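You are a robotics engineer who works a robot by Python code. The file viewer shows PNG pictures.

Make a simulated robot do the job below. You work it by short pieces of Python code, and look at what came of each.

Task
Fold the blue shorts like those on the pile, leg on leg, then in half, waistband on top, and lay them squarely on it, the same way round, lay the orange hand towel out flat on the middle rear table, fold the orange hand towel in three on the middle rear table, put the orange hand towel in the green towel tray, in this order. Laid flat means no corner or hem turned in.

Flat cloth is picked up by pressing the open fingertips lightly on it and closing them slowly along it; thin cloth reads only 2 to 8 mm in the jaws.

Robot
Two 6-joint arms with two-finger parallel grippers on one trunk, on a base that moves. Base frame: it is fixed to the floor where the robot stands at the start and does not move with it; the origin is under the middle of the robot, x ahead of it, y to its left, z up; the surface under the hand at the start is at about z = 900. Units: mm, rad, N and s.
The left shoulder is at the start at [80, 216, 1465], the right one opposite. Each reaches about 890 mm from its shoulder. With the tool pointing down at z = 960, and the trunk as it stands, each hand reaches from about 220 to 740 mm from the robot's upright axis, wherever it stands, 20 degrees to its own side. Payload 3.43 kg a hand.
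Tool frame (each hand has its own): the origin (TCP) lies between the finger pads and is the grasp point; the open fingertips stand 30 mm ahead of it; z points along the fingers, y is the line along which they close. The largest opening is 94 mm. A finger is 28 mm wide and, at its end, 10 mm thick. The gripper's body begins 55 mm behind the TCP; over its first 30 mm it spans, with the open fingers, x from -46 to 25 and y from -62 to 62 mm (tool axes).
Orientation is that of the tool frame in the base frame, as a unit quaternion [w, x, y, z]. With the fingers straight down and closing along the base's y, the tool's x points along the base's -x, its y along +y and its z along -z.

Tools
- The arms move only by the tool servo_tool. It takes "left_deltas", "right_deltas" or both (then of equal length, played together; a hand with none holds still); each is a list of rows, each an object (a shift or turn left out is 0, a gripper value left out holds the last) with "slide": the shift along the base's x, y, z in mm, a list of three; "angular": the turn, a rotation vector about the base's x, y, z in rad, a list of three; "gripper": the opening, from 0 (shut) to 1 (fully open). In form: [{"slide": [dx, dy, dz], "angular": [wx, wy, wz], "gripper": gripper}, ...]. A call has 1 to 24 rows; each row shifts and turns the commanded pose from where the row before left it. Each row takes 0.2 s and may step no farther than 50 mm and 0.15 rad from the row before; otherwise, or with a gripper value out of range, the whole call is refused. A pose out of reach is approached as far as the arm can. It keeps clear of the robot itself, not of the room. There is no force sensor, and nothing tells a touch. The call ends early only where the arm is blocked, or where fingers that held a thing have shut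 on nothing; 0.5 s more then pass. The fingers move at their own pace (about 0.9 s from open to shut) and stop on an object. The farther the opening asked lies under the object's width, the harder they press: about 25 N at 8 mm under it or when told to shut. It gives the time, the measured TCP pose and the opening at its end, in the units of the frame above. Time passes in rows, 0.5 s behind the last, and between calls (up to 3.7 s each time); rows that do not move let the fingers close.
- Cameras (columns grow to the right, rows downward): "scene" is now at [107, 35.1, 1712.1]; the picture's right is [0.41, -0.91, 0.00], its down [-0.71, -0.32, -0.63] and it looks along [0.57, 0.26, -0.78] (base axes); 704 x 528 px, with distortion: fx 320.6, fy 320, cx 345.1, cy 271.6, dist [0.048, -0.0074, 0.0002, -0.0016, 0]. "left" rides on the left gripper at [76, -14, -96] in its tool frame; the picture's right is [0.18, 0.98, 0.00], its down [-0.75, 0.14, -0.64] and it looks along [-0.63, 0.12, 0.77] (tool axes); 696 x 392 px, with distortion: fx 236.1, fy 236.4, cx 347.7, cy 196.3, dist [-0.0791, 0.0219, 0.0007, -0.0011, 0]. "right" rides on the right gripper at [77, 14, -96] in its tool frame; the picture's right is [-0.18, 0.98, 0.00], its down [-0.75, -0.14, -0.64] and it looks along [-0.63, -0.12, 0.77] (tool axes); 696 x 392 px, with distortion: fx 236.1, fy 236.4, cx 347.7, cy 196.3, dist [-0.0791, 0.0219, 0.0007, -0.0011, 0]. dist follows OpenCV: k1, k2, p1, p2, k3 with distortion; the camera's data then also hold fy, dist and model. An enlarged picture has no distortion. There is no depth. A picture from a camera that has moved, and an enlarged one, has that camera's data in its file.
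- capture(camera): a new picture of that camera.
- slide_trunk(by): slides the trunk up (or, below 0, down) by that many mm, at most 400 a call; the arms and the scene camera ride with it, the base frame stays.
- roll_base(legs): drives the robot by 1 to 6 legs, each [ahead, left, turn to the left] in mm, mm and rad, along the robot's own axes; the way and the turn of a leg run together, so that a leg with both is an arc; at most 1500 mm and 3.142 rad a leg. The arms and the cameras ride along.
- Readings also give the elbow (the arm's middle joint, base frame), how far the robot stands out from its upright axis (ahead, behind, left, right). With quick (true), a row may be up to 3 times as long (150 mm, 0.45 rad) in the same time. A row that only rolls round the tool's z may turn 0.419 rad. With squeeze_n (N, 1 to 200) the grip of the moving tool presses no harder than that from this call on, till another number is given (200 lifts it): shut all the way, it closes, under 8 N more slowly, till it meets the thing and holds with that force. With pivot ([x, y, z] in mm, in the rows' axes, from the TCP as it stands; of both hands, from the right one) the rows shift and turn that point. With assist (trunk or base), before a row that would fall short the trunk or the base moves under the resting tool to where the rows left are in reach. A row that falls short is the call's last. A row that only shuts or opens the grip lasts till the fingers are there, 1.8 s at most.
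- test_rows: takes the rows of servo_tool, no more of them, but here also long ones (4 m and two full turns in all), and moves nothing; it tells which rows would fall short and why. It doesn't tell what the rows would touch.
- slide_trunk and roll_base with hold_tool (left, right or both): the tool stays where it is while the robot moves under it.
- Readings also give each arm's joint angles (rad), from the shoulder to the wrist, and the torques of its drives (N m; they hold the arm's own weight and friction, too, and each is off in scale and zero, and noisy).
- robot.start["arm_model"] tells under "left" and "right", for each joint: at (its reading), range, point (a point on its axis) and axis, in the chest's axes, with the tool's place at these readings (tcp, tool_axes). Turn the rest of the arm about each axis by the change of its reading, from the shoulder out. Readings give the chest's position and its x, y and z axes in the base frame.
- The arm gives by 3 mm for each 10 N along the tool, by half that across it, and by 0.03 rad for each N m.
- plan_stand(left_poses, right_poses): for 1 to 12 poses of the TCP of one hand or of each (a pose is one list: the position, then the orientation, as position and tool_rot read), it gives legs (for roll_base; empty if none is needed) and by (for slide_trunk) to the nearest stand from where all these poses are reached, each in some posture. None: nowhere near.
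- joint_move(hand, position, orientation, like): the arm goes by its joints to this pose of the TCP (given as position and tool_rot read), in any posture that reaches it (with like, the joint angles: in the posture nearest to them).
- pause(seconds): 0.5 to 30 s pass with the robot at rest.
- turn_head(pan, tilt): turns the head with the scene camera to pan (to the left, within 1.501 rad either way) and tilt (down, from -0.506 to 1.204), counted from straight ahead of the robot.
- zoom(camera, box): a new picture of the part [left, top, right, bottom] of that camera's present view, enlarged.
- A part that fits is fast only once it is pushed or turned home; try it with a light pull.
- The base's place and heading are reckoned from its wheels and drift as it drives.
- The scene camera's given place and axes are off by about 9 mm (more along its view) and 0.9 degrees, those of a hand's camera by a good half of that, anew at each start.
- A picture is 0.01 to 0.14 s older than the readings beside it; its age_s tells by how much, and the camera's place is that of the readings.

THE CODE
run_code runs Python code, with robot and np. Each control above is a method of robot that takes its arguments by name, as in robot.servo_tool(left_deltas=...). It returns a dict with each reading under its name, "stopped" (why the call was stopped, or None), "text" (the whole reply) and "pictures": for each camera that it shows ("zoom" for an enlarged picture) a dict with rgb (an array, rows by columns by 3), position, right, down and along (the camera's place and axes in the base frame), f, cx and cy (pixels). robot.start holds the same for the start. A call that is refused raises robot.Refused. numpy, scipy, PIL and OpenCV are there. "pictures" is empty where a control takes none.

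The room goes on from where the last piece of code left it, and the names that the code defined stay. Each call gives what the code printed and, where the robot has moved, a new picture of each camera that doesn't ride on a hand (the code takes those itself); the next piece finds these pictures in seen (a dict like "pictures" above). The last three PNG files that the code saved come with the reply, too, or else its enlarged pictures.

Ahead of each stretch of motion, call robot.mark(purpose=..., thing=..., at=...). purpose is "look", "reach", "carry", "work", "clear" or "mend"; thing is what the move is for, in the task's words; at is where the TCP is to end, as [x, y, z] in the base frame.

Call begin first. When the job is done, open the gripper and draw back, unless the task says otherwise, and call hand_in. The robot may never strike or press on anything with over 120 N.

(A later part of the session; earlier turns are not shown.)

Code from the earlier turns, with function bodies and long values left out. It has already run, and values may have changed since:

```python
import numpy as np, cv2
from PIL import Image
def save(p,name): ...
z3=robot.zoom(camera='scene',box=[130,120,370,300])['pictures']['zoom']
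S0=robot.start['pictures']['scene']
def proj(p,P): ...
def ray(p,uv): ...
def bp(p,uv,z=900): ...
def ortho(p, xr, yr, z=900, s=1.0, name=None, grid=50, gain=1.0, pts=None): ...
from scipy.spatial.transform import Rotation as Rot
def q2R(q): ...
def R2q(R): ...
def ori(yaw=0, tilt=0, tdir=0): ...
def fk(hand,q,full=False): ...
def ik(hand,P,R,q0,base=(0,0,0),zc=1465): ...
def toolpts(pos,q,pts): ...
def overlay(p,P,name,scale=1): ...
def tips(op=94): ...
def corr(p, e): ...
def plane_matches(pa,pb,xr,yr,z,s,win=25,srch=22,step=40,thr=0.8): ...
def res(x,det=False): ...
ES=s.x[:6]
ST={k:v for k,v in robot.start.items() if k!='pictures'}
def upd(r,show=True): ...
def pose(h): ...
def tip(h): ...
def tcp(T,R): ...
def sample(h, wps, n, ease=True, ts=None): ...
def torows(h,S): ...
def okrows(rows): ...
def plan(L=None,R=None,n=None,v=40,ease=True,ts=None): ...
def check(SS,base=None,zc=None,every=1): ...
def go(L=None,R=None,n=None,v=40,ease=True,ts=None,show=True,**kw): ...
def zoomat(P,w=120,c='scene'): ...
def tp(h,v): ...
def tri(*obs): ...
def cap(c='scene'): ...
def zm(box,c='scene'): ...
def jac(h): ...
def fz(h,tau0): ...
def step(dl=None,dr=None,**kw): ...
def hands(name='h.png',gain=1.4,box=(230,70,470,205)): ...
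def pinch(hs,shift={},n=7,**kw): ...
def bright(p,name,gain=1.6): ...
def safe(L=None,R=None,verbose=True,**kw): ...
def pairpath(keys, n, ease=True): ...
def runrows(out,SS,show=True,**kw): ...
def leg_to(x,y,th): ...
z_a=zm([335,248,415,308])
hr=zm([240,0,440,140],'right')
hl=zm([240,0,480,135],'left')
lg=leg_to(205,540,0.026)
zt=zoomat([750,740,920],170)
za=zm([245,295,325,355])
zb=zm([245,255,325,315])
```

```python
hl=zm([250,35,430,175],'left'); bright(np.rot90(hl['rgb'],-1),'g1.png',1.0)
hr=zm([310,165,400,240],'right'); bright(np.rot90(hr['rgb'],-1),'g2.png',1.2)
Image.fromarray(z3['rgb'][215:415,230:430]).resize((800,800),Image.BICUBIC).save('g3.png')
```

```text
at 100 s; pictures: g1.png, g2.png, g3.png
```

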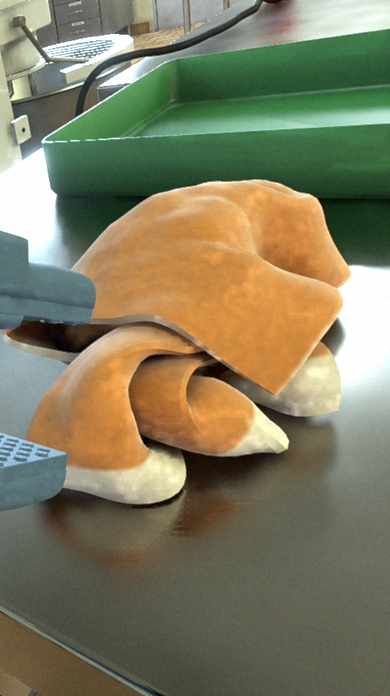

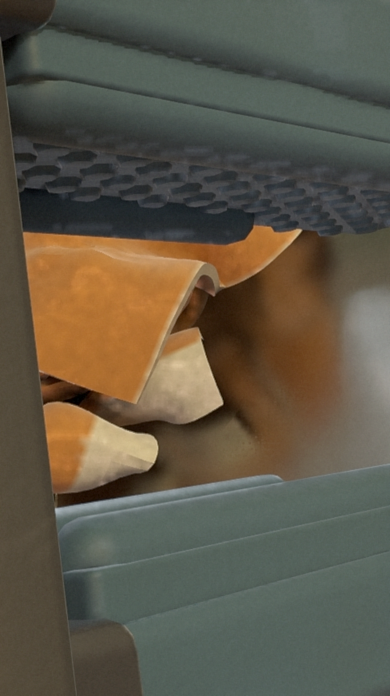

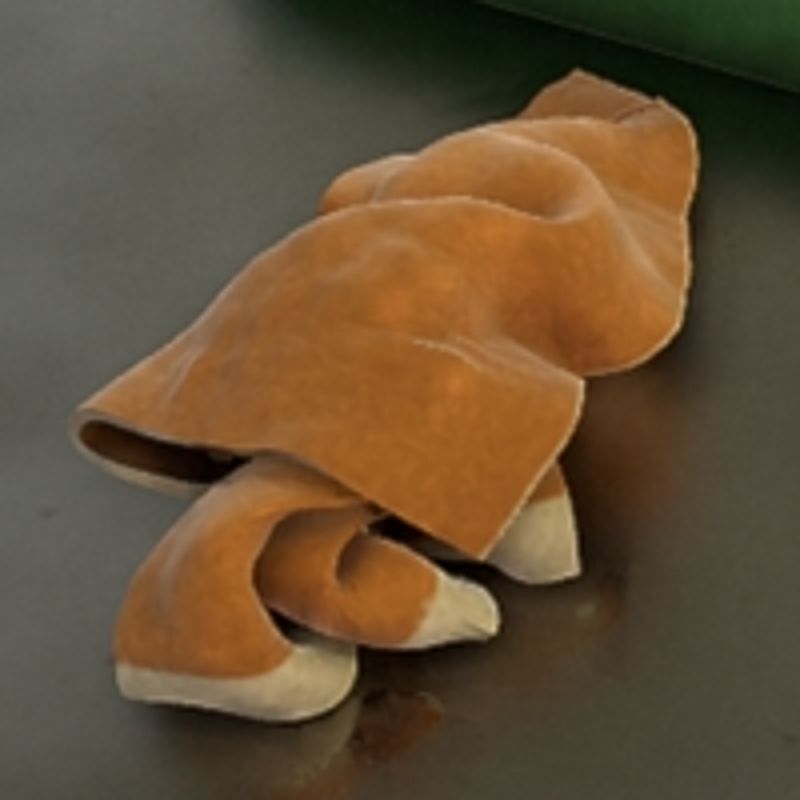

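```python
un=lambda x,y:(y,389-x)
print(hl['rgb'].shape,hr['rgb'].shape)
print('A',tri((za,(496,234)),(hl,un(277,393)),(hr,un(137,403))))
print('bend',tri((za,(532,92)),(hl,un(342,292)),(hr,un(207,264))))
print('D',tri((za,(559,203)),(hr,un(222,405))))
print('D2',tri((za,(527,134)),(hl,un(325,343)),(hr,un(199,329))))
print('tip fold',tri((za,(524,290)),(hl,un(289,442)),(hr,un(157,447))))
print('right bulge',tri((zb,(512,285)),(hl,un(351,275)),(hr,un(301,230))))
for y in(225,260,300,330,365): 
    pass
print('B',bp(zb,(239,46),903),bp(zb,(186,317),915))
# long edge from A: intersect scene rays with the hand camera's edge line
def curve3d(pa,ua,pb,ub):
    ub=np.array(ub,float); t=np.linspace(0,len(ub)-1,200); U=np.stack([np.interp(t,range(len(ub)),ub[:,i]) for i in(0,1)],1)
    out=[]
    for u in ua:
        zs_=np.linspace(895,1000,211); P=np.array([bp(pa,u,z)[0] for z in zs_]); d=np.linalg.norm(proj(pb,P)[:,None]-U[None],axis=2).min(1); out.append(np.r_[P[d.argmin()],d.min()])
    return np.array(out).round(1)
print(curve3d(za,[(470,234),(440,234),(400,232),(350,228),(300,234),(250,240)],hl,[un(*p) for p in[(277,393),(240,372),(200,347),(165,323),(140,317),(100,320)]]))
zt2=zm([205,175,360,292]); bright(zt2,'g1.png',1.3)
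ortho(zt2,(850,1280),(480,1000),z=900,s=1.5,name='o0.png',gain=1.3)
```

```text
(390, 696, 3) (390, 696, 3)
A (array([684. , 650.8, 921.1]), [1.0, 1.1, 1.9])
bend (array([727.1, 639.8, 944.1]), [5.1, 2.8, 6.3])
D (array([701.8, 633.3, 906. ]), [1.2, 1.2])
D2 (array([716.8, 643.4, 926.6]), [1.4, 1.6, 2.7])
tip fold (array([672.5, 641.6, 908.4]), [2.8, 1.7, 4.4])
right bulge (array([795.3, 655.7, 917.2]), [1.9, 2.3, 4.1])
B [[899.29342972 767.67952851 903.        ]] [[779.95493538 765.82517267 915.        ]]
[[6.804e+02 6.580e+02 9.265e+02 5.000e-01]
 [6.772e+02 6.661e+02 9.335e+02 3.000e-01]
 [6.734e+02 6.768e+02 9.430e+02 2.000e-01]
 [6.690e+02 6.896e+02 9.555e+02 3.000e-01]
 [6.663e+02 7.043e+02 9.565e+02 3.000e-01]
 [6.658e+02 7.202e+02 9.525e+02 5.200e+00]]
at 100 s; pictures: g1.png, o0.png
```

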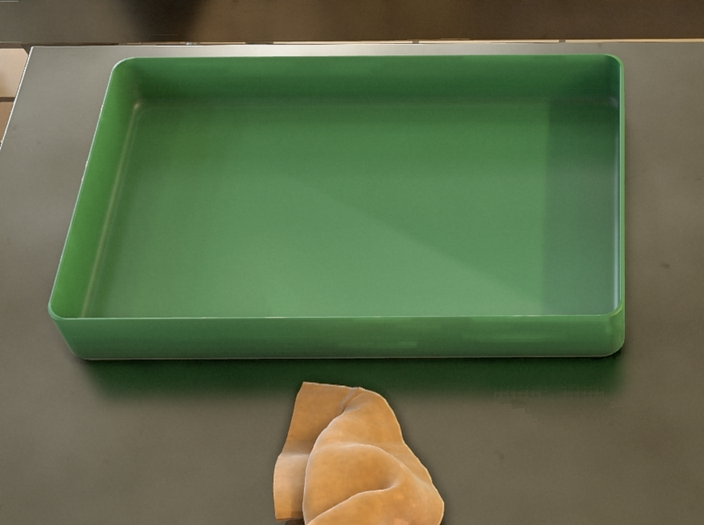

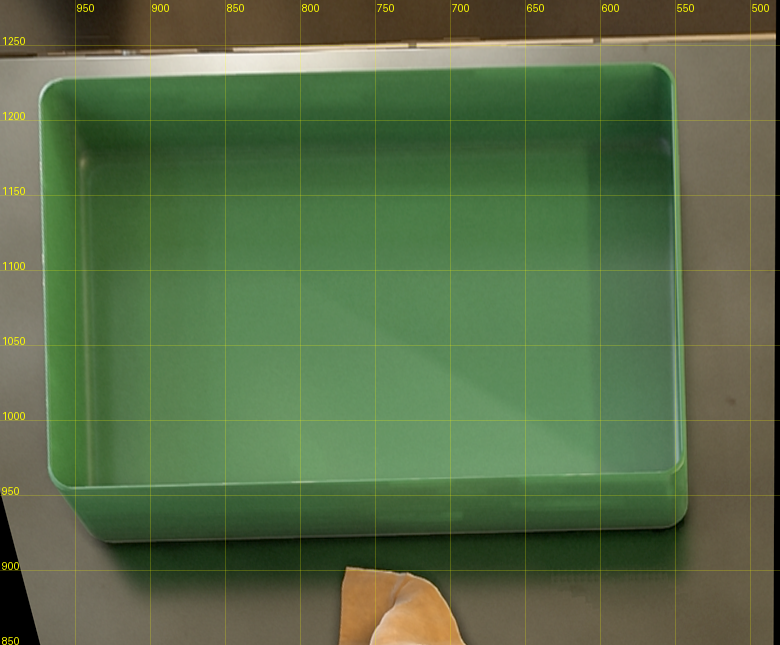

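```python
RB=ori(88,0)
Lw=[([740,720,1035],ori(90,22),0.4),([866,761,1020],RB,0.44)]
robot.mark(purpose='reach',thing='orange hand towel',at=[866,761,985])
safe(Lw,None,v=46,show=False)
upd(robot.slide_trunk(by=-65))
hl=zm([200,20,500,260],'left'); bright(hl,'g1.png',1.1)
ortho(cap('left'),(780,960),(670,850),z=903,s=4,name='o0.png',grid=20)
zb=zoomat([880,750,910],110); bright(zb,'g2.png',1.2)
```

```text
left 10 rows; worst 0.0 qmin [-0.6  -0.64  0.    0.99 -0.65 -1.76  1.48] qmax [ 0.05  0.71  0.    2.27  0.01 -0.94  2.43] elbow low [ 301.  725. 1140.]
t 104.5 stopped None base [206.5, 509.1, 0.011] chest z 1439.6
  left [865.8, 760.7, 985.7] tip [865.8 760.7 955.7] open 41.9 q [0.045, 0.707, 0.0, 0.99, -0.002, -1.695, 1.473] tau [-0.47, 19.0, 0.42, 6.83, -0.07, 0.05, 0.01]
  right [541.8, 400.0, 966.3] tip [566.1 403.3 949. ] open 27.8 q [-0.75, -0.672, 0.0, 2.206, -0.717, -0.82, -0.641] tau [0.12, -1.91, -1.36, 6.7, -0.61, 0.51, 0.05]
at 104 s; pictures: scene, g1.png, o0.png, g2.png
```

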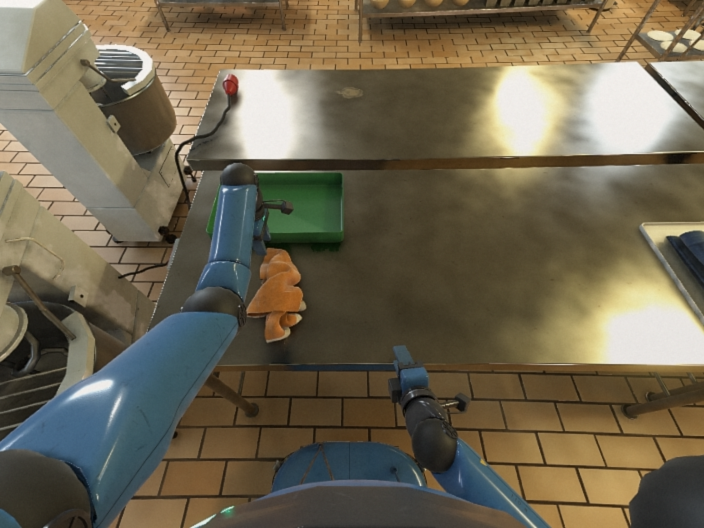

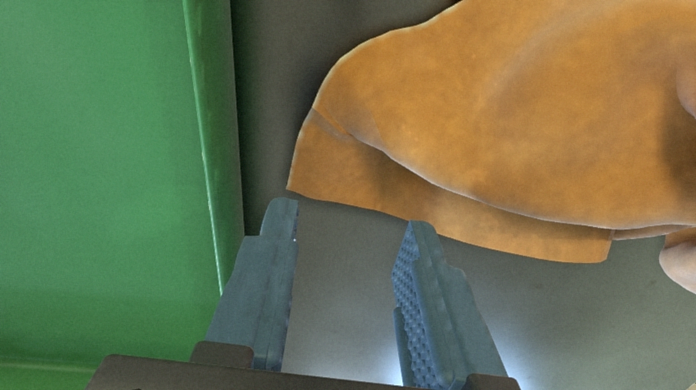

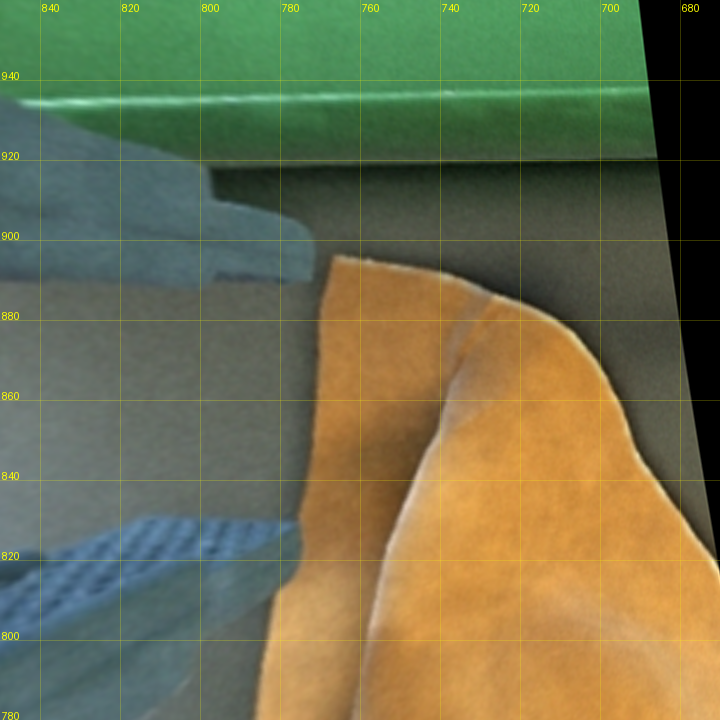

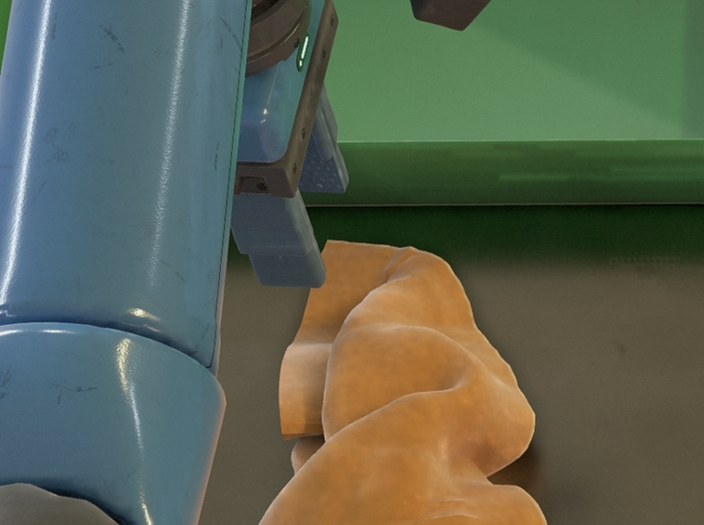

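```python
robot.mark(purpose='reach',thing='orange hand towel',at=[862,757,932])
go([([863,757,908],RB)],None,n=4,show=False)
T0={h:np.array(ST[h+'_joint torques']) for h in('left','right')}
step([0,0,-7.5])
print(fz('left',T0['left']))
bright(zm([230,70,470,205],'left'),'g1.png',1.1)
```

```text
None [('left', array([862.9, 756.7, 904.7]), 5.1), ('right', array([565.6, 403.3, 948.8]), -1.0)]
5.140891378025631
at 107 s; pictures: scene, g1.png
```

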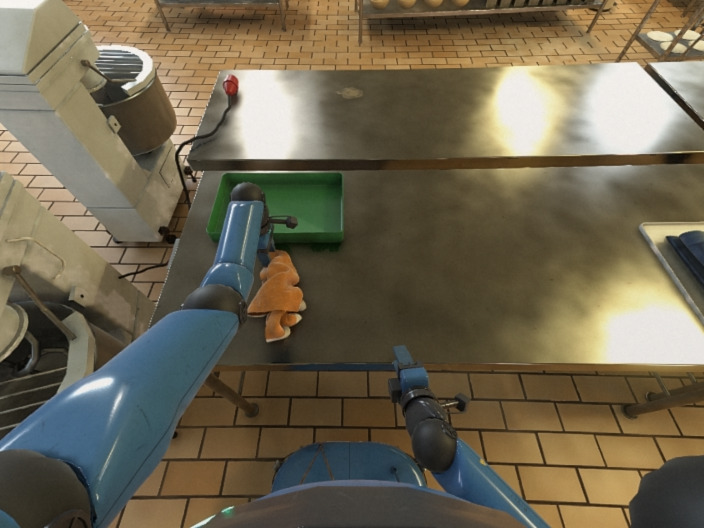

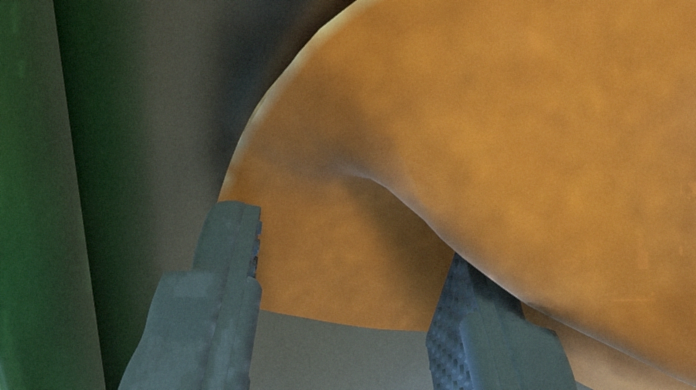

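```python
robot.mark(purpose='work',thing='orange hand towel',at=[851,757,934])
pinch(['left'],{'left':[-10,0,0.5]},n=6)
bright(zm([230,70,470,205],'left'),'g1.png',1.1)
```

```text
t 108.3 stopped None base [206.5, 509.1, 0.011] chest z 1439.7
  left [853.6, 756.6, 933.8] tip [853.7 756.6 903.8] open 4.5 q [0.04, 0.67, 0.0, 0.89, 0.0, -1.56, 1.487] tau [0.45, 15.1, 0.38, 4.6, -0.21, -0.32, -0.07]
  right [541.5, 399.8, 966.3] tip [565.8 403.2 949. ] open 27.8 q [-0.75, -0.672, 0.0, 2.206, -0.717, -0.82, -0.641] tau [0.03, -2.28, -1.58, 6.87, -0.52, 0.45, 0.06]
at 108 s; pictures: scene, g1.png
```

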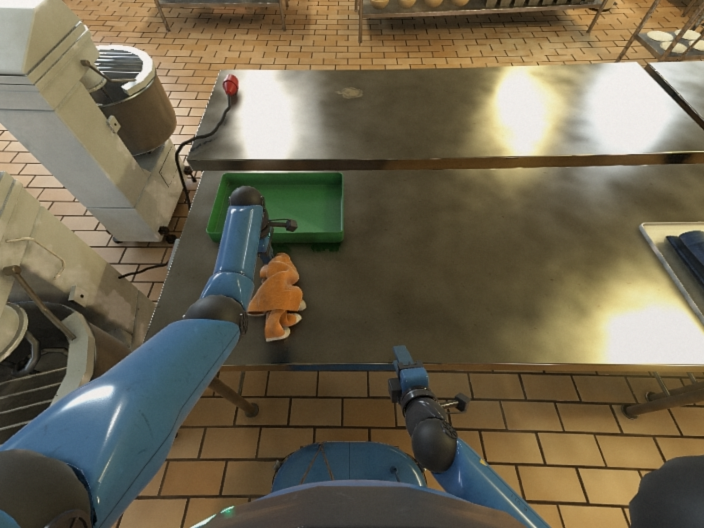

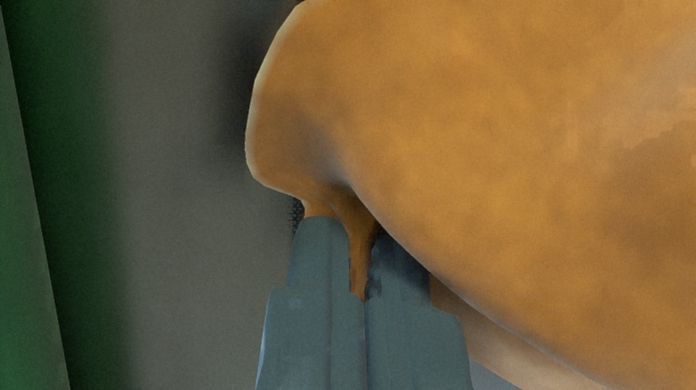

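```python
robot.mark(purpose='work',thing='orange hand towel',at=[815,600,1485])
upd(robot.slide_trunk(by=66),False)
Lw=[([820,740,1120],ori(88,22)),([820,680,1310],ori(88,48)),([840,600,1470],ori(88,66))]
safe(Lw,None,v=42)
zt=zoomat([830,600,1180],400); bright(zt,'g1.png',1.1)
bright(np.vstack([cap('left')['rgb'],cap('right')['rgb']]),'h.png',1.1)
```

```text
left 16 rows; worst 0.0 qmin [-0.36  0.38  0.    1.09 -0.33 -1.88  1.49] qmax [ 0.04  0.73  0.    2.27  0.01 -1.63  1.6 ] elbow low [ 452.  729. 1182.]
t 113.4 stopped None base [206.5, 509.1, 0.011] chest z 1504.9
  left [813.0, 600.3, 1482.6] tip [ 840.4  600.3 1470.5] open 4.2 q [-0.367, 0.731, 0.0, 2.225, -0.332, -1.813, 1.593] tau [-0.5, 15.86, 0.43, 3.8, -0.12, 1.35, 0.05]
  right [541.9, 400.0, 1031.8] tip [ 566.2  403.4 1014.5] open 27.8 q [-0.75, -0.672, 0.0, 2.206, -0.717, -0.82, -0.641] tau [0.15, -2.25, -1.5, 7.03, -0.43, 0.44, 0.05]
at 114 s; pictures: scene, g1.png, h.png
```

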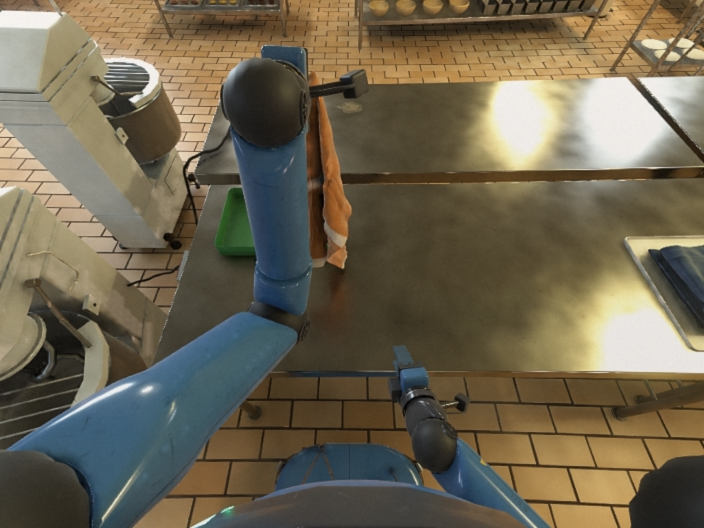

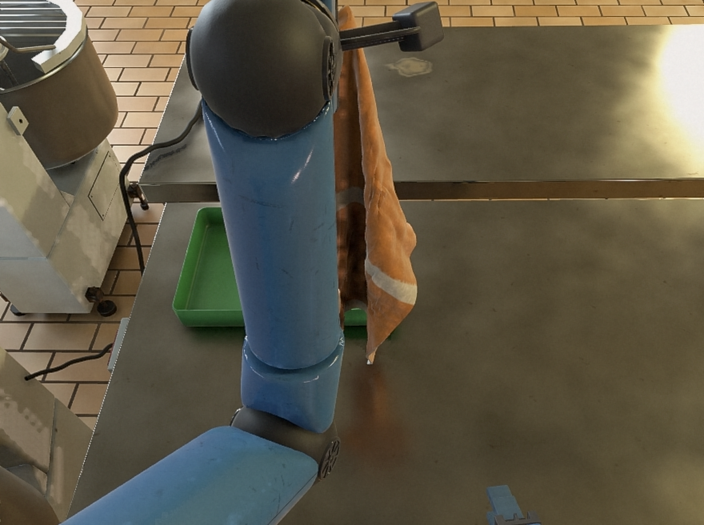

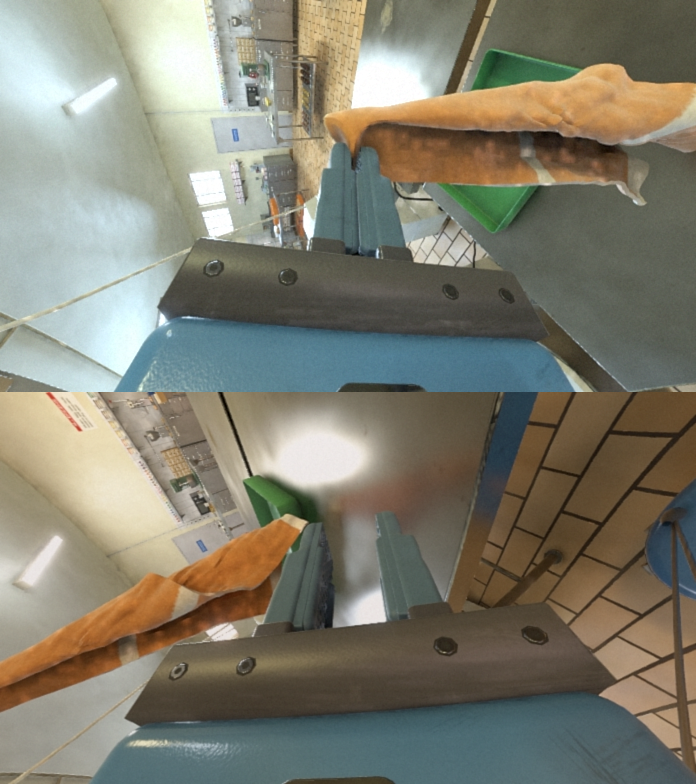

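```python
za=zm([270,160,420,272]); bright(za,'g1.png',1.2)
hl=zm([400,20,696,230],'left'); bright(hl,'g2.png',1.0)
hr=zm([0,100,340,340],'right'); bright(hr,'g3.png',1.2)
```

```text
at 119 s; pictures: g1.png, g2.png, g3.png
```

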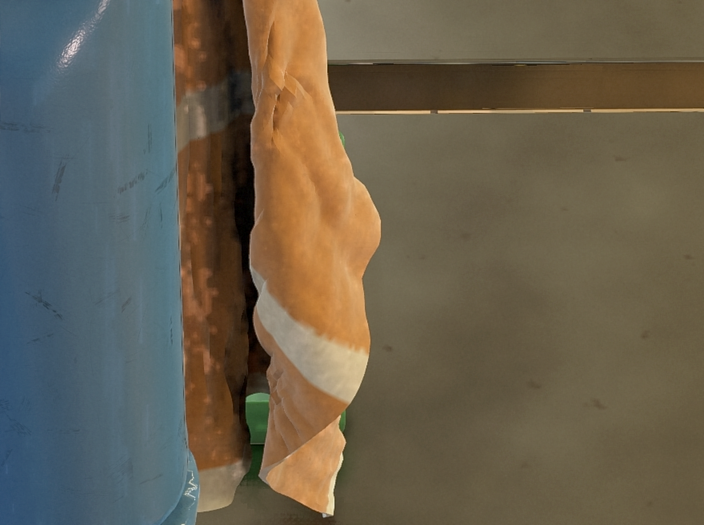

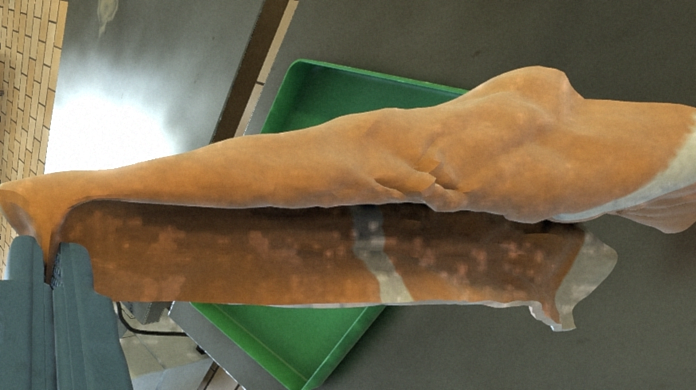

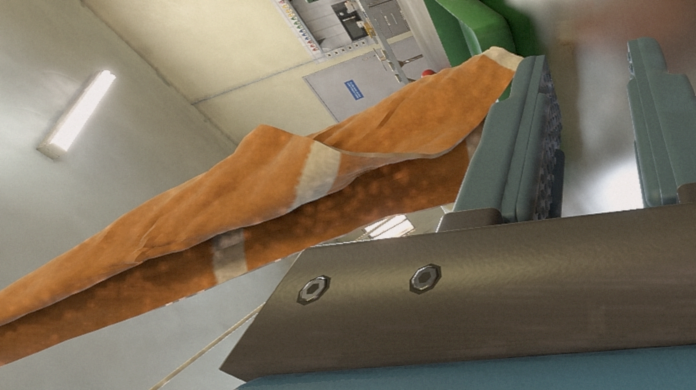

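```python
RLh=Rot.from_rotvec([0,0,np.radians(-80)])*pose('left')[1]
robot.mark(purpose='work',thing='orange hand towel',at=[790,587,1485])
safe([([800,560,1472],RLh)],None,v=40)
robot.pause(seconds=1.0)
za=zm([250,60,450,290]); bright(za,'g1.png',1.2)
bright(np.vstack([cap('left')['rgb'],cap('right')['rgb']]),'h.png',1.1)
```

```text
left 12 rows; worst 0.0 qmin [-0.33  0.72  0.    1.79 -0.23 -1.9   1.02] qmax [ 0.09  0.88  0.    2.27  1.3  -1.82  1.57] elbow low [ 545.  670. 1257.]
t 121.9 stopped None base [206.5, 509.1, 0.011] chest z 1504.9
  left [795.5, 587.2, 1483.8] tip [ 800.1  560.1 1471.7] open 4.2 q [0.082, 0.88, 0.0, 1.782, 1.309, -1.904, 1.025] tau [-0.5, 18.49, 0.47, 4.4, 0.42, 0.97, -0.03]
  right [542.0, 400.0, 1031.7] tip [ 566.3  403.3 1014.4] open 27.8 q [-0.75, -0.672, 0.0, 2.206, -0.717, -0.82, -0.641] tau [0.11, -2.06, -1.64, 6.96, -0.48, 0.5, 0.0]
at 124 s; pictures: scene, g1.png, h.png
```

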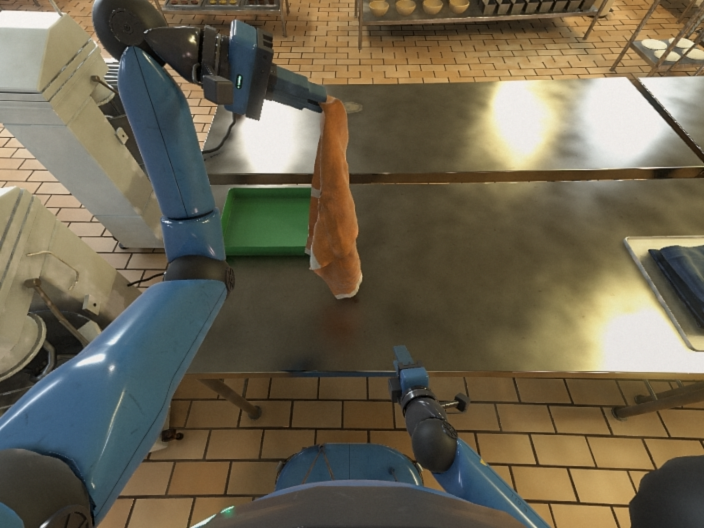

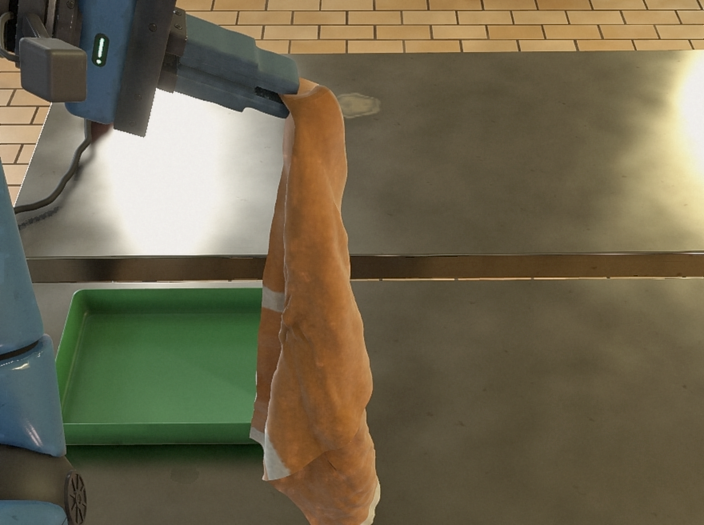

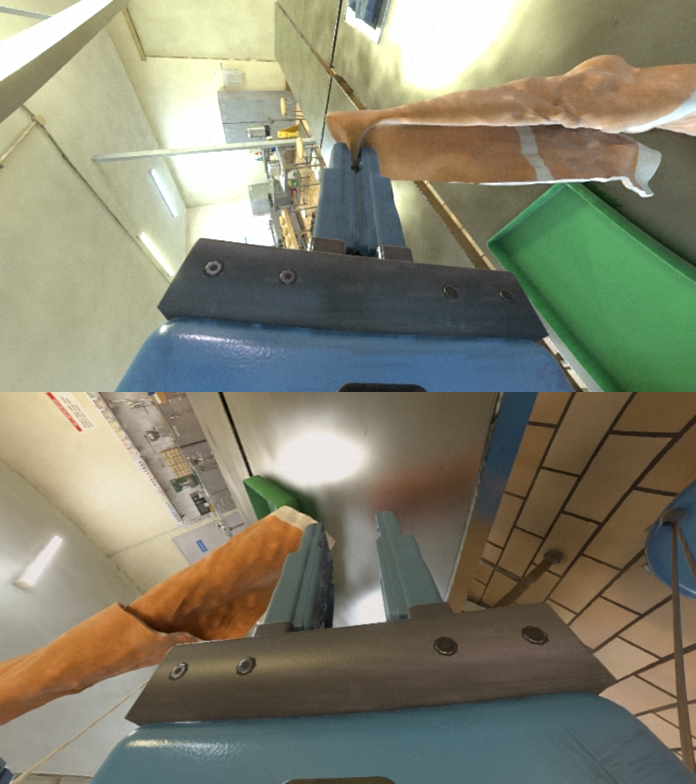

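```python
za=zm([290,170,410,305]); bright(za,'g1.png',1.2)
hr=zm([20,150,280,300],'right'); bright(hr,'g2.png',1.5)
hl=zm([480,20,696,160],'left'); bright(hl,'g3.png',1.0)
```

```text
at 126 s; pictures: g1.png, g2.png, g3.png
```

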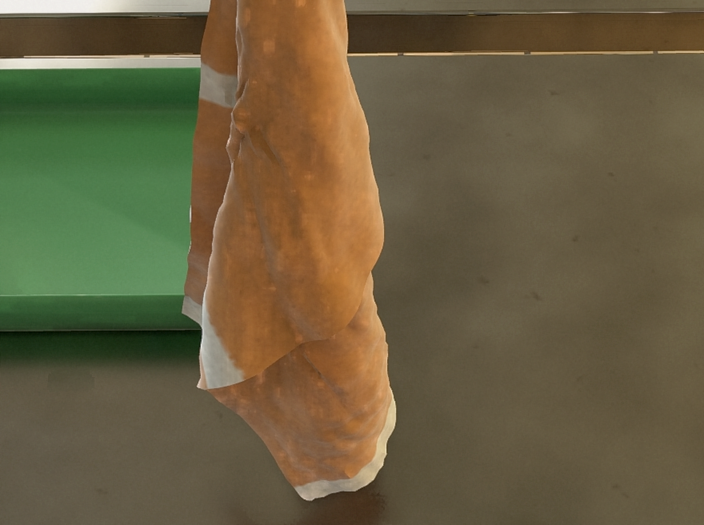

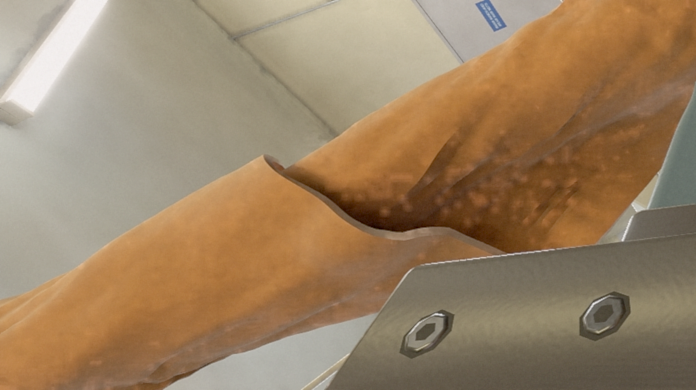

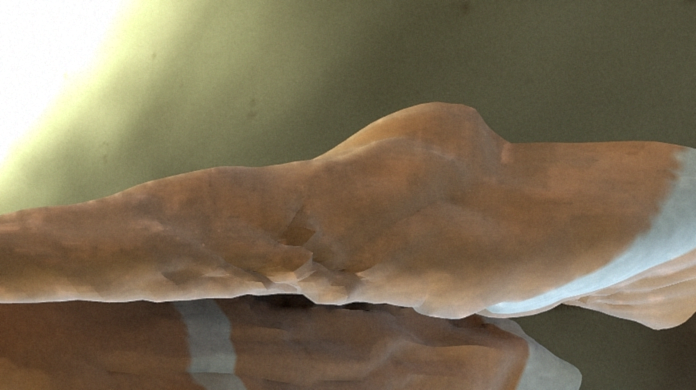

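```python
hl2=zm([500,110,696,220],'left'); bright(hl2,'g3.png',1.0)
print('cusp',tri((za,(383,252)),(hr,(265,155)),(hl,(470,107))))
print('stripe end',tri((za,(225,386)),(hl,(690,150))))
Lc=cap('left')
print('C',tri((za,(183,312)),(Lc,(650,195))))
print('stripe at long edge',tri((za,(201,80)),(Lc,(546,181))))
print('D',tri((za,(308,499)),(cap('right'),(306,132))), tri((za,(395,402)),(cap('right'),(285,115))))
for h in('left','right'): print(h,pose(h)[1].as_matrix().round(2).T)
zt=zm([280,80,380,160]); bright(zt,'g1.png',1.2)
bright(zm([280,80,430,190],'left'),'g2.png',1.1)
```

```text
cusp (array([ 746. ,  507.3, 1201.5]), [16.0, 23.3, 35.9])
stripe end (array([ 712.9,  584.1, 1149.3]), [6.7, 6.7])
C (array([ 840.1,  638.5, 1039.6]), [1.4, 1.4])
stripe at long edge (array([ 809.7,  597.4, 1286.4]), [1.1, 1.1])
D (array([760.1, 529. , 951.9]), [25.9, 25.9]) (array([811.2, 488. , 971.9]), [1.1, 1.1])
left [[-0.99 -0.15 -0.03]
 [-0.03  0.4  -0.91]
 [ 0.15 -0.9  -0.4 ]]
right [[ 0.14 -0.99  0.  ]
 [-0.57 -0.08 -0.82]
 [ 0.81  0.11 -0.58]]
at 126 s; pictures: g3.png, g1.png, g2.png
```

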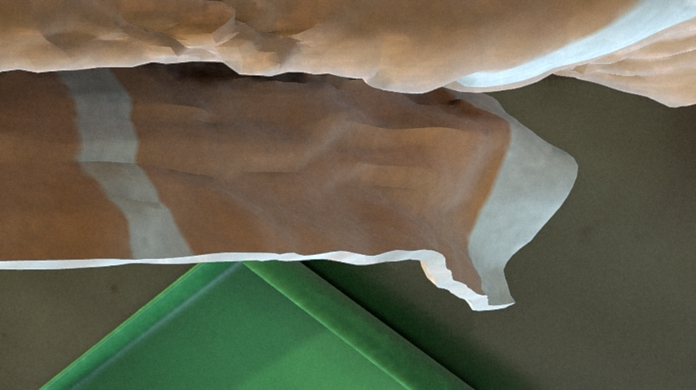

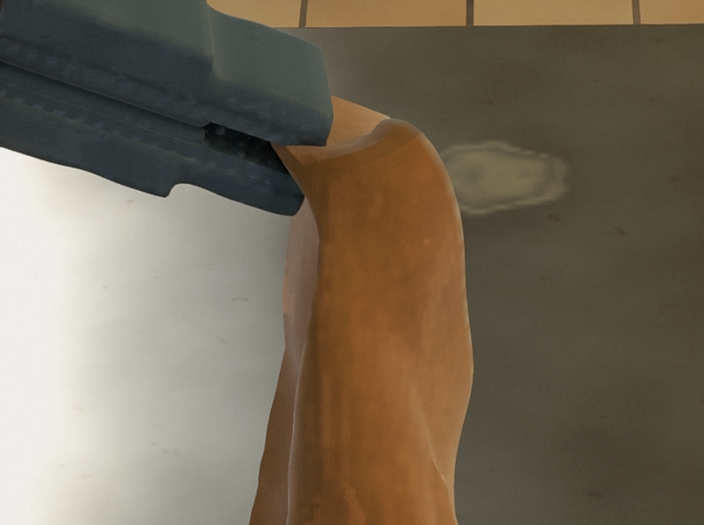

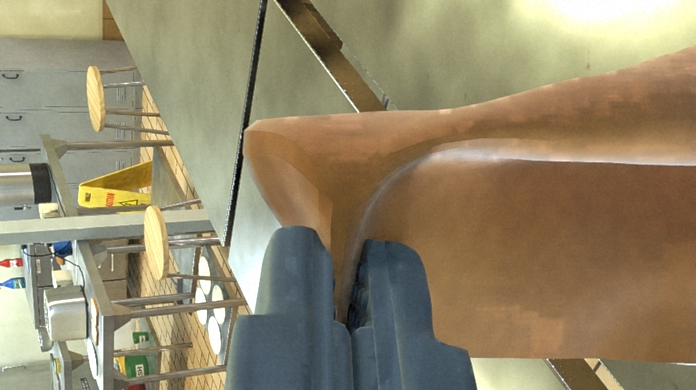

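```python
print(curve3d(za,[(203,82),(215,86),(226,89),(235,91)],hl2,[(160,257),(135,205),(110,160),(105,110),(90,72)]))
print(curve3d(za,[(184,313),(192,318),(200,323)],hl2,[(513,303),(507,270),(540,225),(577,165),(530,125)]))
print(curve3d(za,[(186,290),(188,260),(191,220),(196,150)],hl2,[(480,305),(440,270),(425,255),(350,258),(190,260)]))
TB=tip('left'); RLc=pose('left')[1]; C3=np.array([840.1,638.5,1039.6])
for rot,T in((125,[860,620,1470]),(140,[860,660,1470]),(150,[850,700,1470])):
    Q=Rot.from_rotvec([0,0,np.radians(rot)]); R=Q*RLc
    q,e,pts=ik('left',tcp(T,R),R,[-0.5,0.7,0,2.1,-0.8,-1.7,1.9],ST['robot x, y, heading'],1505)
    print(rot,round(e,1),q.round(2),pts[3].round(),pts[5].round(),'C',(np.array(T)+Q.apply(C3-TB)).round())
```

```text
[[1109.3  648.5 1000.   312.2]
 [1104.7  638.  1000.   297.3]
 [1101.3  628.5 1000.   285.1]
 [1099.1  620.8 1000.   276.1]]
[[ 868.9  643.4 1000.    31.7]
 [ 864.5  637.1 1000.    16.9]
 [ 860.1  630.8 1000.    12.6]]
[[ 890.2  643.7 1000.    64.3]
 [ 918.7  644.7 1000.   131.6]
 [ 958.2  645.8 1000.   183.4]
 [1031.8  648.  1000.   248. ]]
125 0.0 [-0.56  0.89  0.    1.73 -1.15 -1.81  2.05] [ 545.  567. 1307.] [ 707.  469. 1565.] C [ 773.  608. 1038.]
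140 0.0 [-0.5   0.96  0.    1.57 -1.29 -1.89  2.18] [ 564.  575. 1327.] [ 751.  475. 1565.] C [ 779.  626. 1038.]
150 0.0 [-0.44  0.98  0.    1.52 -1.37 -1.95  2.23] [ 575.  591. 1333.] [ 775.  498. 1565.] C [ 776.  652. 1038.]
at 126 s; pictures: none, as the robot has not moved
```

```python
def curve3d(pa,ua,pb,ub,zr=(895,1500)):
    ub=np.array(ub,float); t=np.linspace(0,len(ub)-1,300); U=np.stack([np.interp(t,range(len(ub)),ub[:,i]) for i in(0,1)],1)
    out=[]
    for u in ua:
        d0=ray(pa,u)[0]; zs_=np.linspace(*zr,600); P=pa['position']+d0*((zs_-pa['position'][2])/d0[2])[:,None]
        d=np.nan_to_num(np.linalg.norm(proj(pb,P)[:,None]-U[None],axis=2),nan=1e9).min(1); out.append(np.r_[P[d.argmin()],d.min()])
    return np.array(out).round(1)
np.set_printoptions(suppress=True)
print(curve3d(za,[(203,82),(215,86),(226,89),(235,91)],hl2,[(160,257),(135,205),(110,160),(105,110),(90,72)],(1200,1400)))
print(curve3d(za,[(184,313),(192,318),(200,323)],hl2,[(513,303),(507,270),(540,225),(577,165),(530,125)],(950,1150)))
print(curve3d(za,[(186,290),(188,260),(191,220),(196,150)],hl2,[(480,305),(440,270),(425,255),(350,258),(190,260)],(1000,1300)))
```

```text
[[ 813.5  598.1 1280.5   14.8]
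 [ 817.3  592.6 1274.1    0.1]
 [ 814.1  586.5 1275.1    0.3]
 [ 811.3  581.5 1276.5    0.1]]
[[ 851.8  639.3 1023.5   13.6]
 [ 854.3  634.7 1014.1    0.2]
 [ 849.7  628.6 1014.4    0.2]]
[[ 849.8  634.5 1053.1   10.7]
 [ 832.7  625.9 1107.7    0.3]
 [ 814.5  616.  1168.8    0.5]
 [ 813.3  606.8 1229.9    0.6]]
at 126 s; pictures: none, as the robot has not moved
```

```python
Lw=[([820,590,1472],Rot.from_rotvec([0,0,np.radians(68)])*RLc),([850,640,1472],Rot.from_rotvec([0,0,np.radians(135)])*RLc)]
RRr=ori(12,80,12)
print(RRr.as_matrix().T.round(2))
Rw=[([600,480,1035],ori(55,68,8),0.5),([650,580,1035],RRr,0.7)]
out,SS=plan(Lw,Rw,v=40,ts=[.5,1]); check(SS); print(robot.test_rows(**out)['text'])
```

```text
[[-0.17 -0.04 -0.98]
 [-0.21  0.98  0.  ]
 [ 0.96  0.2  -0.17]]
left 20 rows; worst 0.0 qmin [-0.55  0.71  0.    1.65 -1.27 -1.88  1.07] qmax [ 0.08  0.93  0.    2.31  1.26 -1.8   2.12] elbow low [ 540.  655. 1256.]
right 20 rows; worst 0.0 qmin [-1.04 -0.66  0.    1.68 -1.42 -0.93 -0.58] qmax [-0.76 -0.21  0.    2.2  -0.73 -0.82  1.54] elbow low [ 269.  260. 1143.]
every row is in reach
at 126 s; pictures: scene
```

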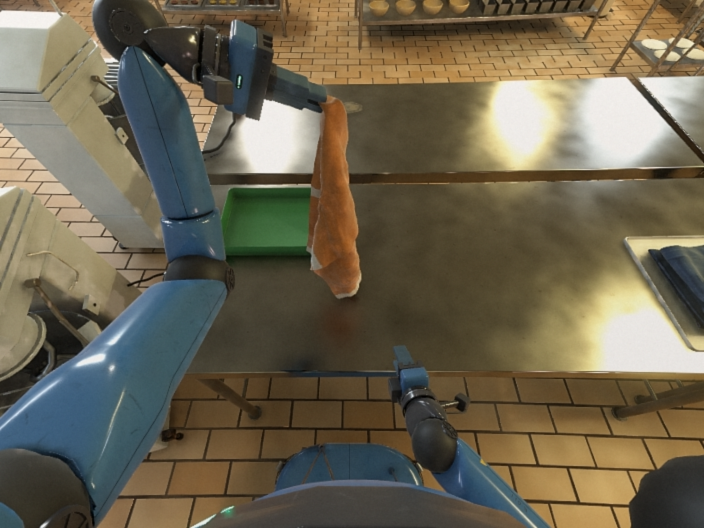

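```python
robot.mark(purpose='reach',thing='orange hand towel',at=[621,574,1040])
runrows(out,SS)
robot.pause(seconds=1.0)
Lc=cap('left'); Rc=cap('right')
bright(np.vstack([Lc['rgb'],Rc['rgb']]),'h.png',1.1)
hl2=zm([540,110,696,230],'left'); bright(hl2,'g1.png',1.0)
hr2=zm([200,20,500,250],'right'); bright(hr2,'g2.png',1.2)
```

```text
t 130.2 stopped None base [206.5, 509.1, 0.011] chest z 1504.9
  left [834.1, 617.9, 1483.0] tip [ 849.8  640.3 1470.7] open 4.2 q [-0.548, 0.932, 0.0, 1.646, -1.274, -1.883, 2.126] tau [-1.15, 20.23, 0.33, 5.22, -0.76, 0.88, 0.07]
  right [621.5, 573.8, 1040.6] tip [ 650.4  579.8 1035.5] open 64.6 q [-1.045, -0.211, 0.0, 1.688, -1.422, -0.85, 1.543] tau [-0.41, 4.22, -1.48, 6.97, -0.7, -0.03, 0.05]
at 132 s; pictures: scene, h.png, g1.png, g2.png
```

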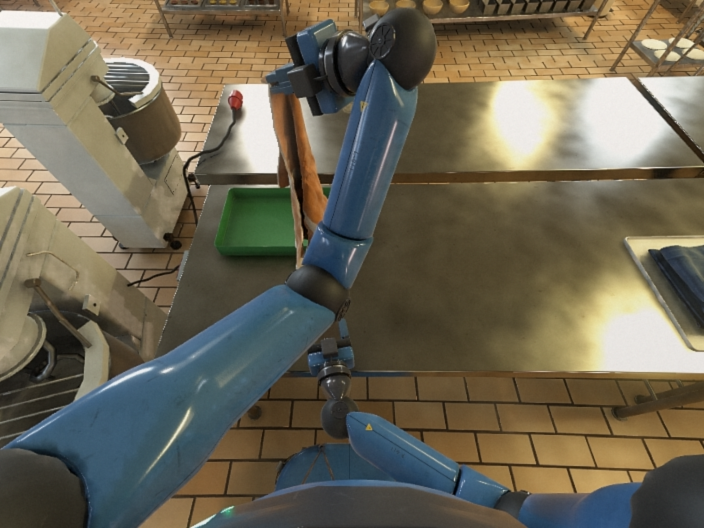

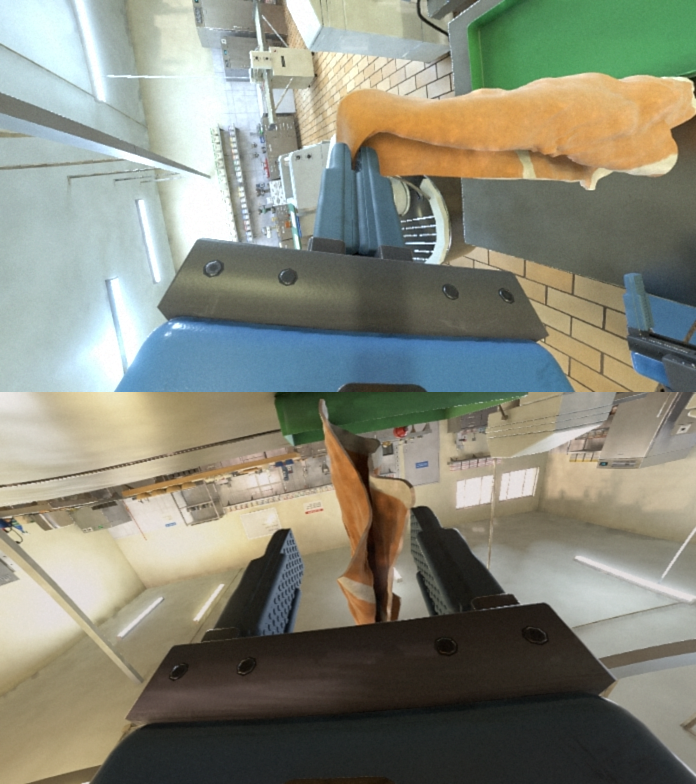

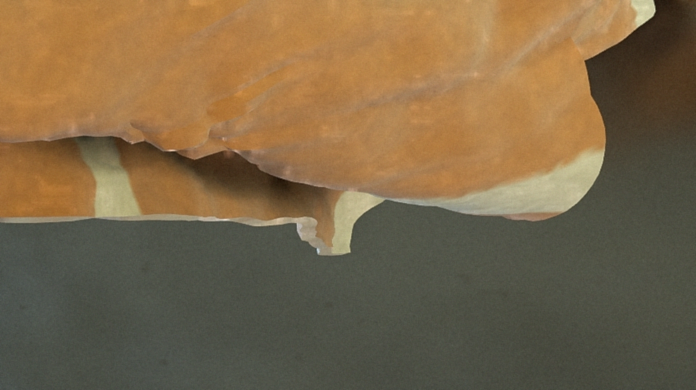

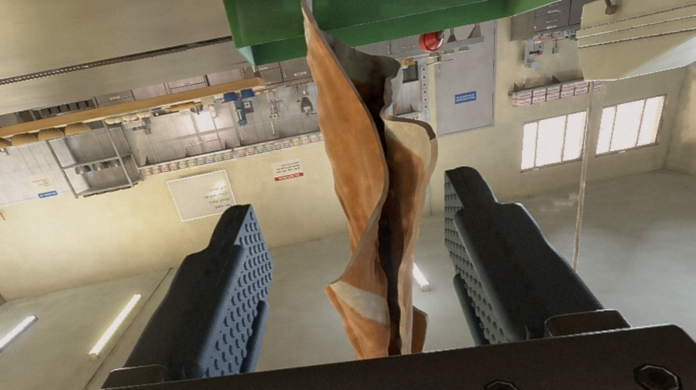

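```python
hr3=zm([335,50,455,170],'right'); bright(hr3,'g2.png',1.3)
hl3=zm([565,150,645,200],'left'); bright(hl3,'g1.png',1.0)
zs=zm([265,150,345,290]); bright(zs,'g3.png',1.2)
print('C',tri((hl2,(350,253)),(hr2,(433,132))))
```

```text
C (array([ 772.9,  662.3, 1031.6]), [3.1, 3.1])
at 133 s; pictures: g2.png, g1.png, g3.png
```

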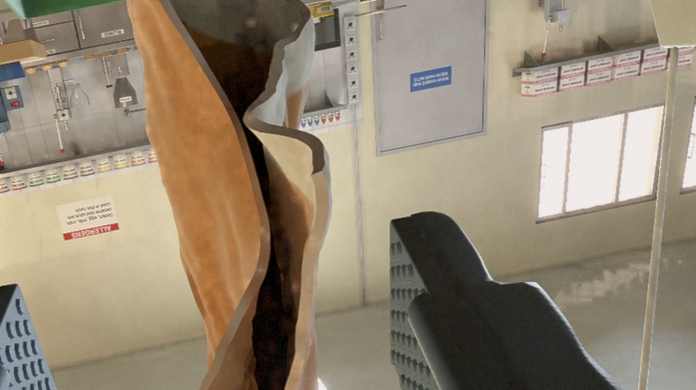

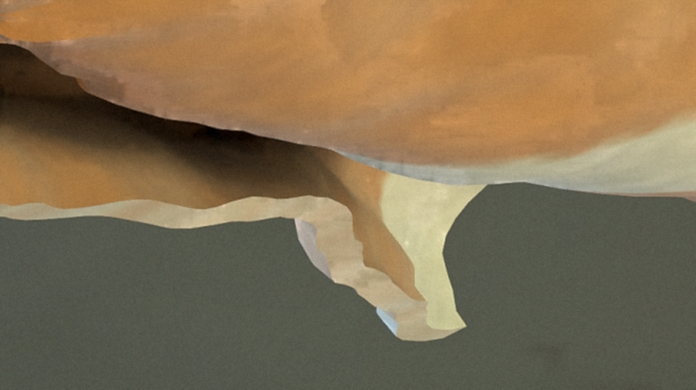

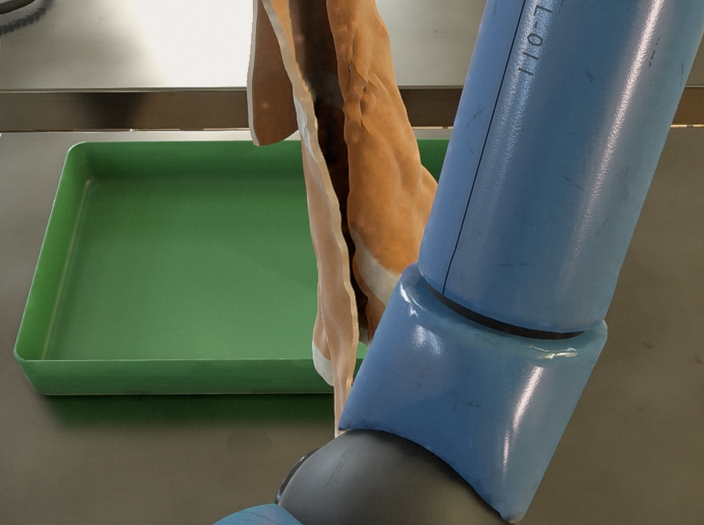

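```python
print('C',tri((hl3,(455,330)),(hr3,(320,158))), tri((hl3,(455,330)),(hr3,(320,158)),(zs,(339,431))))
def curveD(pa,ua,pb,ub,dr=(100,450)):
    ub=np.array(ub,float); t=np.linspace(0,len(ub)-1,300); U=np.stack([np.interp(t,range(len(ub)),ub[:,i]) for i in(0,1)],1)
    out=[]
    for u in ua:
        P=pa['position']+ray(pa,u)[0]*np.linspace(*dr,700)[:,None]
        d=np.nan_to_num(np.linalg.norm(proj(pb,P)[:,None]-U[None],axis=2),nan=1e9).min(1); out.append(np.r_[P[d.argmin()],d.min()])
    return np.array(out).round(1)
print('end edge'); print(curveD(hr3,[(318,150),(290,135),(270,128),(250,120)],hl3,[(465,327),(445,260),(460,205),(487,185)]))
print('long edge'); print(curveD(hr3,[(322,180),(322,220),(312,260),(305,300),(300,380)],hl3,[(400,335),(345,280),(320,205),(230,212),(0,210)]))
print('long edge by scene'); print(curveD(hr3,[(322,180),(322,220),(312,260),(305,300),(300,380)],zs,[(339,431),(345,380),(355,330),(345,240),(320,150),(300,90)]))
print('stripe end of other flap',tri((hr2,(327,287)),(hl2,(603,160))))
print('D',tri((hr2,(303,3)),(Lc,(694,85))))
print('A',tri((hr2,(426,315)),(zs,(256,144))))
```

```text
C (array([ 765.8,  640.6, 1030.2]), [0.6, 0.6]) (array([ 778. ,  642.5, 1039.7]), [11.3, 8.0, 12.4])
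end edge
[[ 774.1  642.2 1028.6    0.3]
 [ 794.   638.9 1024.6    8.4]
 [ 797.6  632.9 1021.4   69. ]
 [ 800.4  626.7 1017.8  132.2]]
long edge
[[ 769.7  641.3 1037.5   44.5]
 [ 770.1  640.3 1050.3   23.1]
 [ 772.7  636.2 1063.8   26.8]
 [ 774.6  632.8 1078.2   22.1]
 [ 786.8  630.7 1114.6    0.1]]
long edge by scene
[[ 790.9  648.1 1041.3    3.6]
 [ 783.1  644.4 1053.4    1.5]
 [ 787.5  640.6 1068.     0.3]
 [ 792.1  637.6 1084.1    0.1]
 [ 789.   631.3 1115.6    0.2]]
stripe end of other flap (array([ 821.2,  574.3, 1146.6]), [1.8, 1.8])
D (array([908.8, 606.2, 932.2]), [0.9, 0.9])
A (array([ 869. ,  678.2, 1235. ]), [1.3, 1.3])
at 133 s; pictures: none, as the robot has not moved
```

```python
RRc=ori(0,82,0)
robot.mark(purpose='reach',thing='orange hand towel',at=[765,640,1049])
safe(None,[([700,630,1043],ori(4,82,4),0.62),([752,640,1046],RRc,0.58)],n=6,verbose=False)
hr3=zm([250,50,450,200],'right'); bright(hr3,'g2.png',1.3)
hl3=zm([540,130,680,230],'left'); bright(hl3,'g1.png',1.0)
```

```text
Traceback (most recent call last):
  File "code72", line 4, in <module>
    safe(None,[([700,630,1043],ori(4,82,4),0.62),([752,640,1046],RRc,0.58)],n=6,verbose=False)
    ~~~~^^^^^^^^^^^^^^^^^^^^^^^^^^^^^^^^^^^^^^^^^^^^^^^^^^^^^^^^^^^^^^^^^^^^^^^^^^^^^^^^^^^^^^
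  File "code36", line 8, in safe
    if 'would fall short' in t: raise RuntimeError(t)
                                ^^^^^^^^^^^^^^^^^^^^^
RuntimeError: right hand would fall short: row 2, 3 (row 2: the arm would meet the robot's body; short by 16.0 mm and 0.035 rad; another posture of the arm reaches the last pose; with assist the robot looks for a place from which the rows are in reach)
at 133 s; pictures: scene
```

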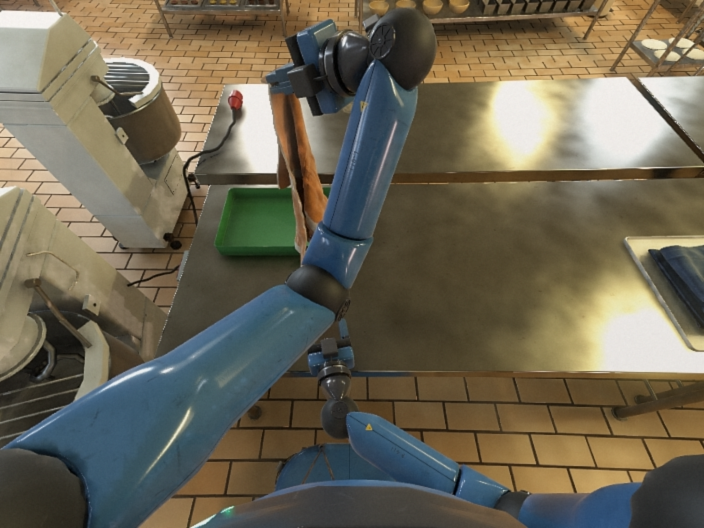

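```python
RRc=ori(4,82,4)
safe(None,[([710,605,1043],ori(10,82,10),0.62),([750,638,1046],RRc,0.58)],n=6,verbose=False)
hr3=zm([250,50,450,200],'right'); bright(hr3,'g2.png',1.3)
hl3=zm([540,130,680,230],'left'); bright(hl3,'g1.png',1.0)
```

```text
t 135.3 stopped None base [206.5, 509.0, 0.011] chest z 1504.9
  left [833.6, 617.2, 1483.6] tip [ 849.4  639.6 1471.5] open 4.2 q [-0.55, 0.93, 0.0, 1.648, -1.276, -1.88, 2.129] tau [-0.3, 19.56, 0.4, 4.89, -0.75, 0.97, 0.12]
  right [719.7, 635.8, 1050.2] tip [ 749.3  638.1 1046.1] open 53.8 q [-0.946, 0.136, 0.0, 1.325, -1.482, -0.876, 1.6] tau [0.08, 9.09, -1.74, 7.3, -0.79, 0.02, 0.0]
at 136 s; pictures: scene, g2.png, g1.png
```

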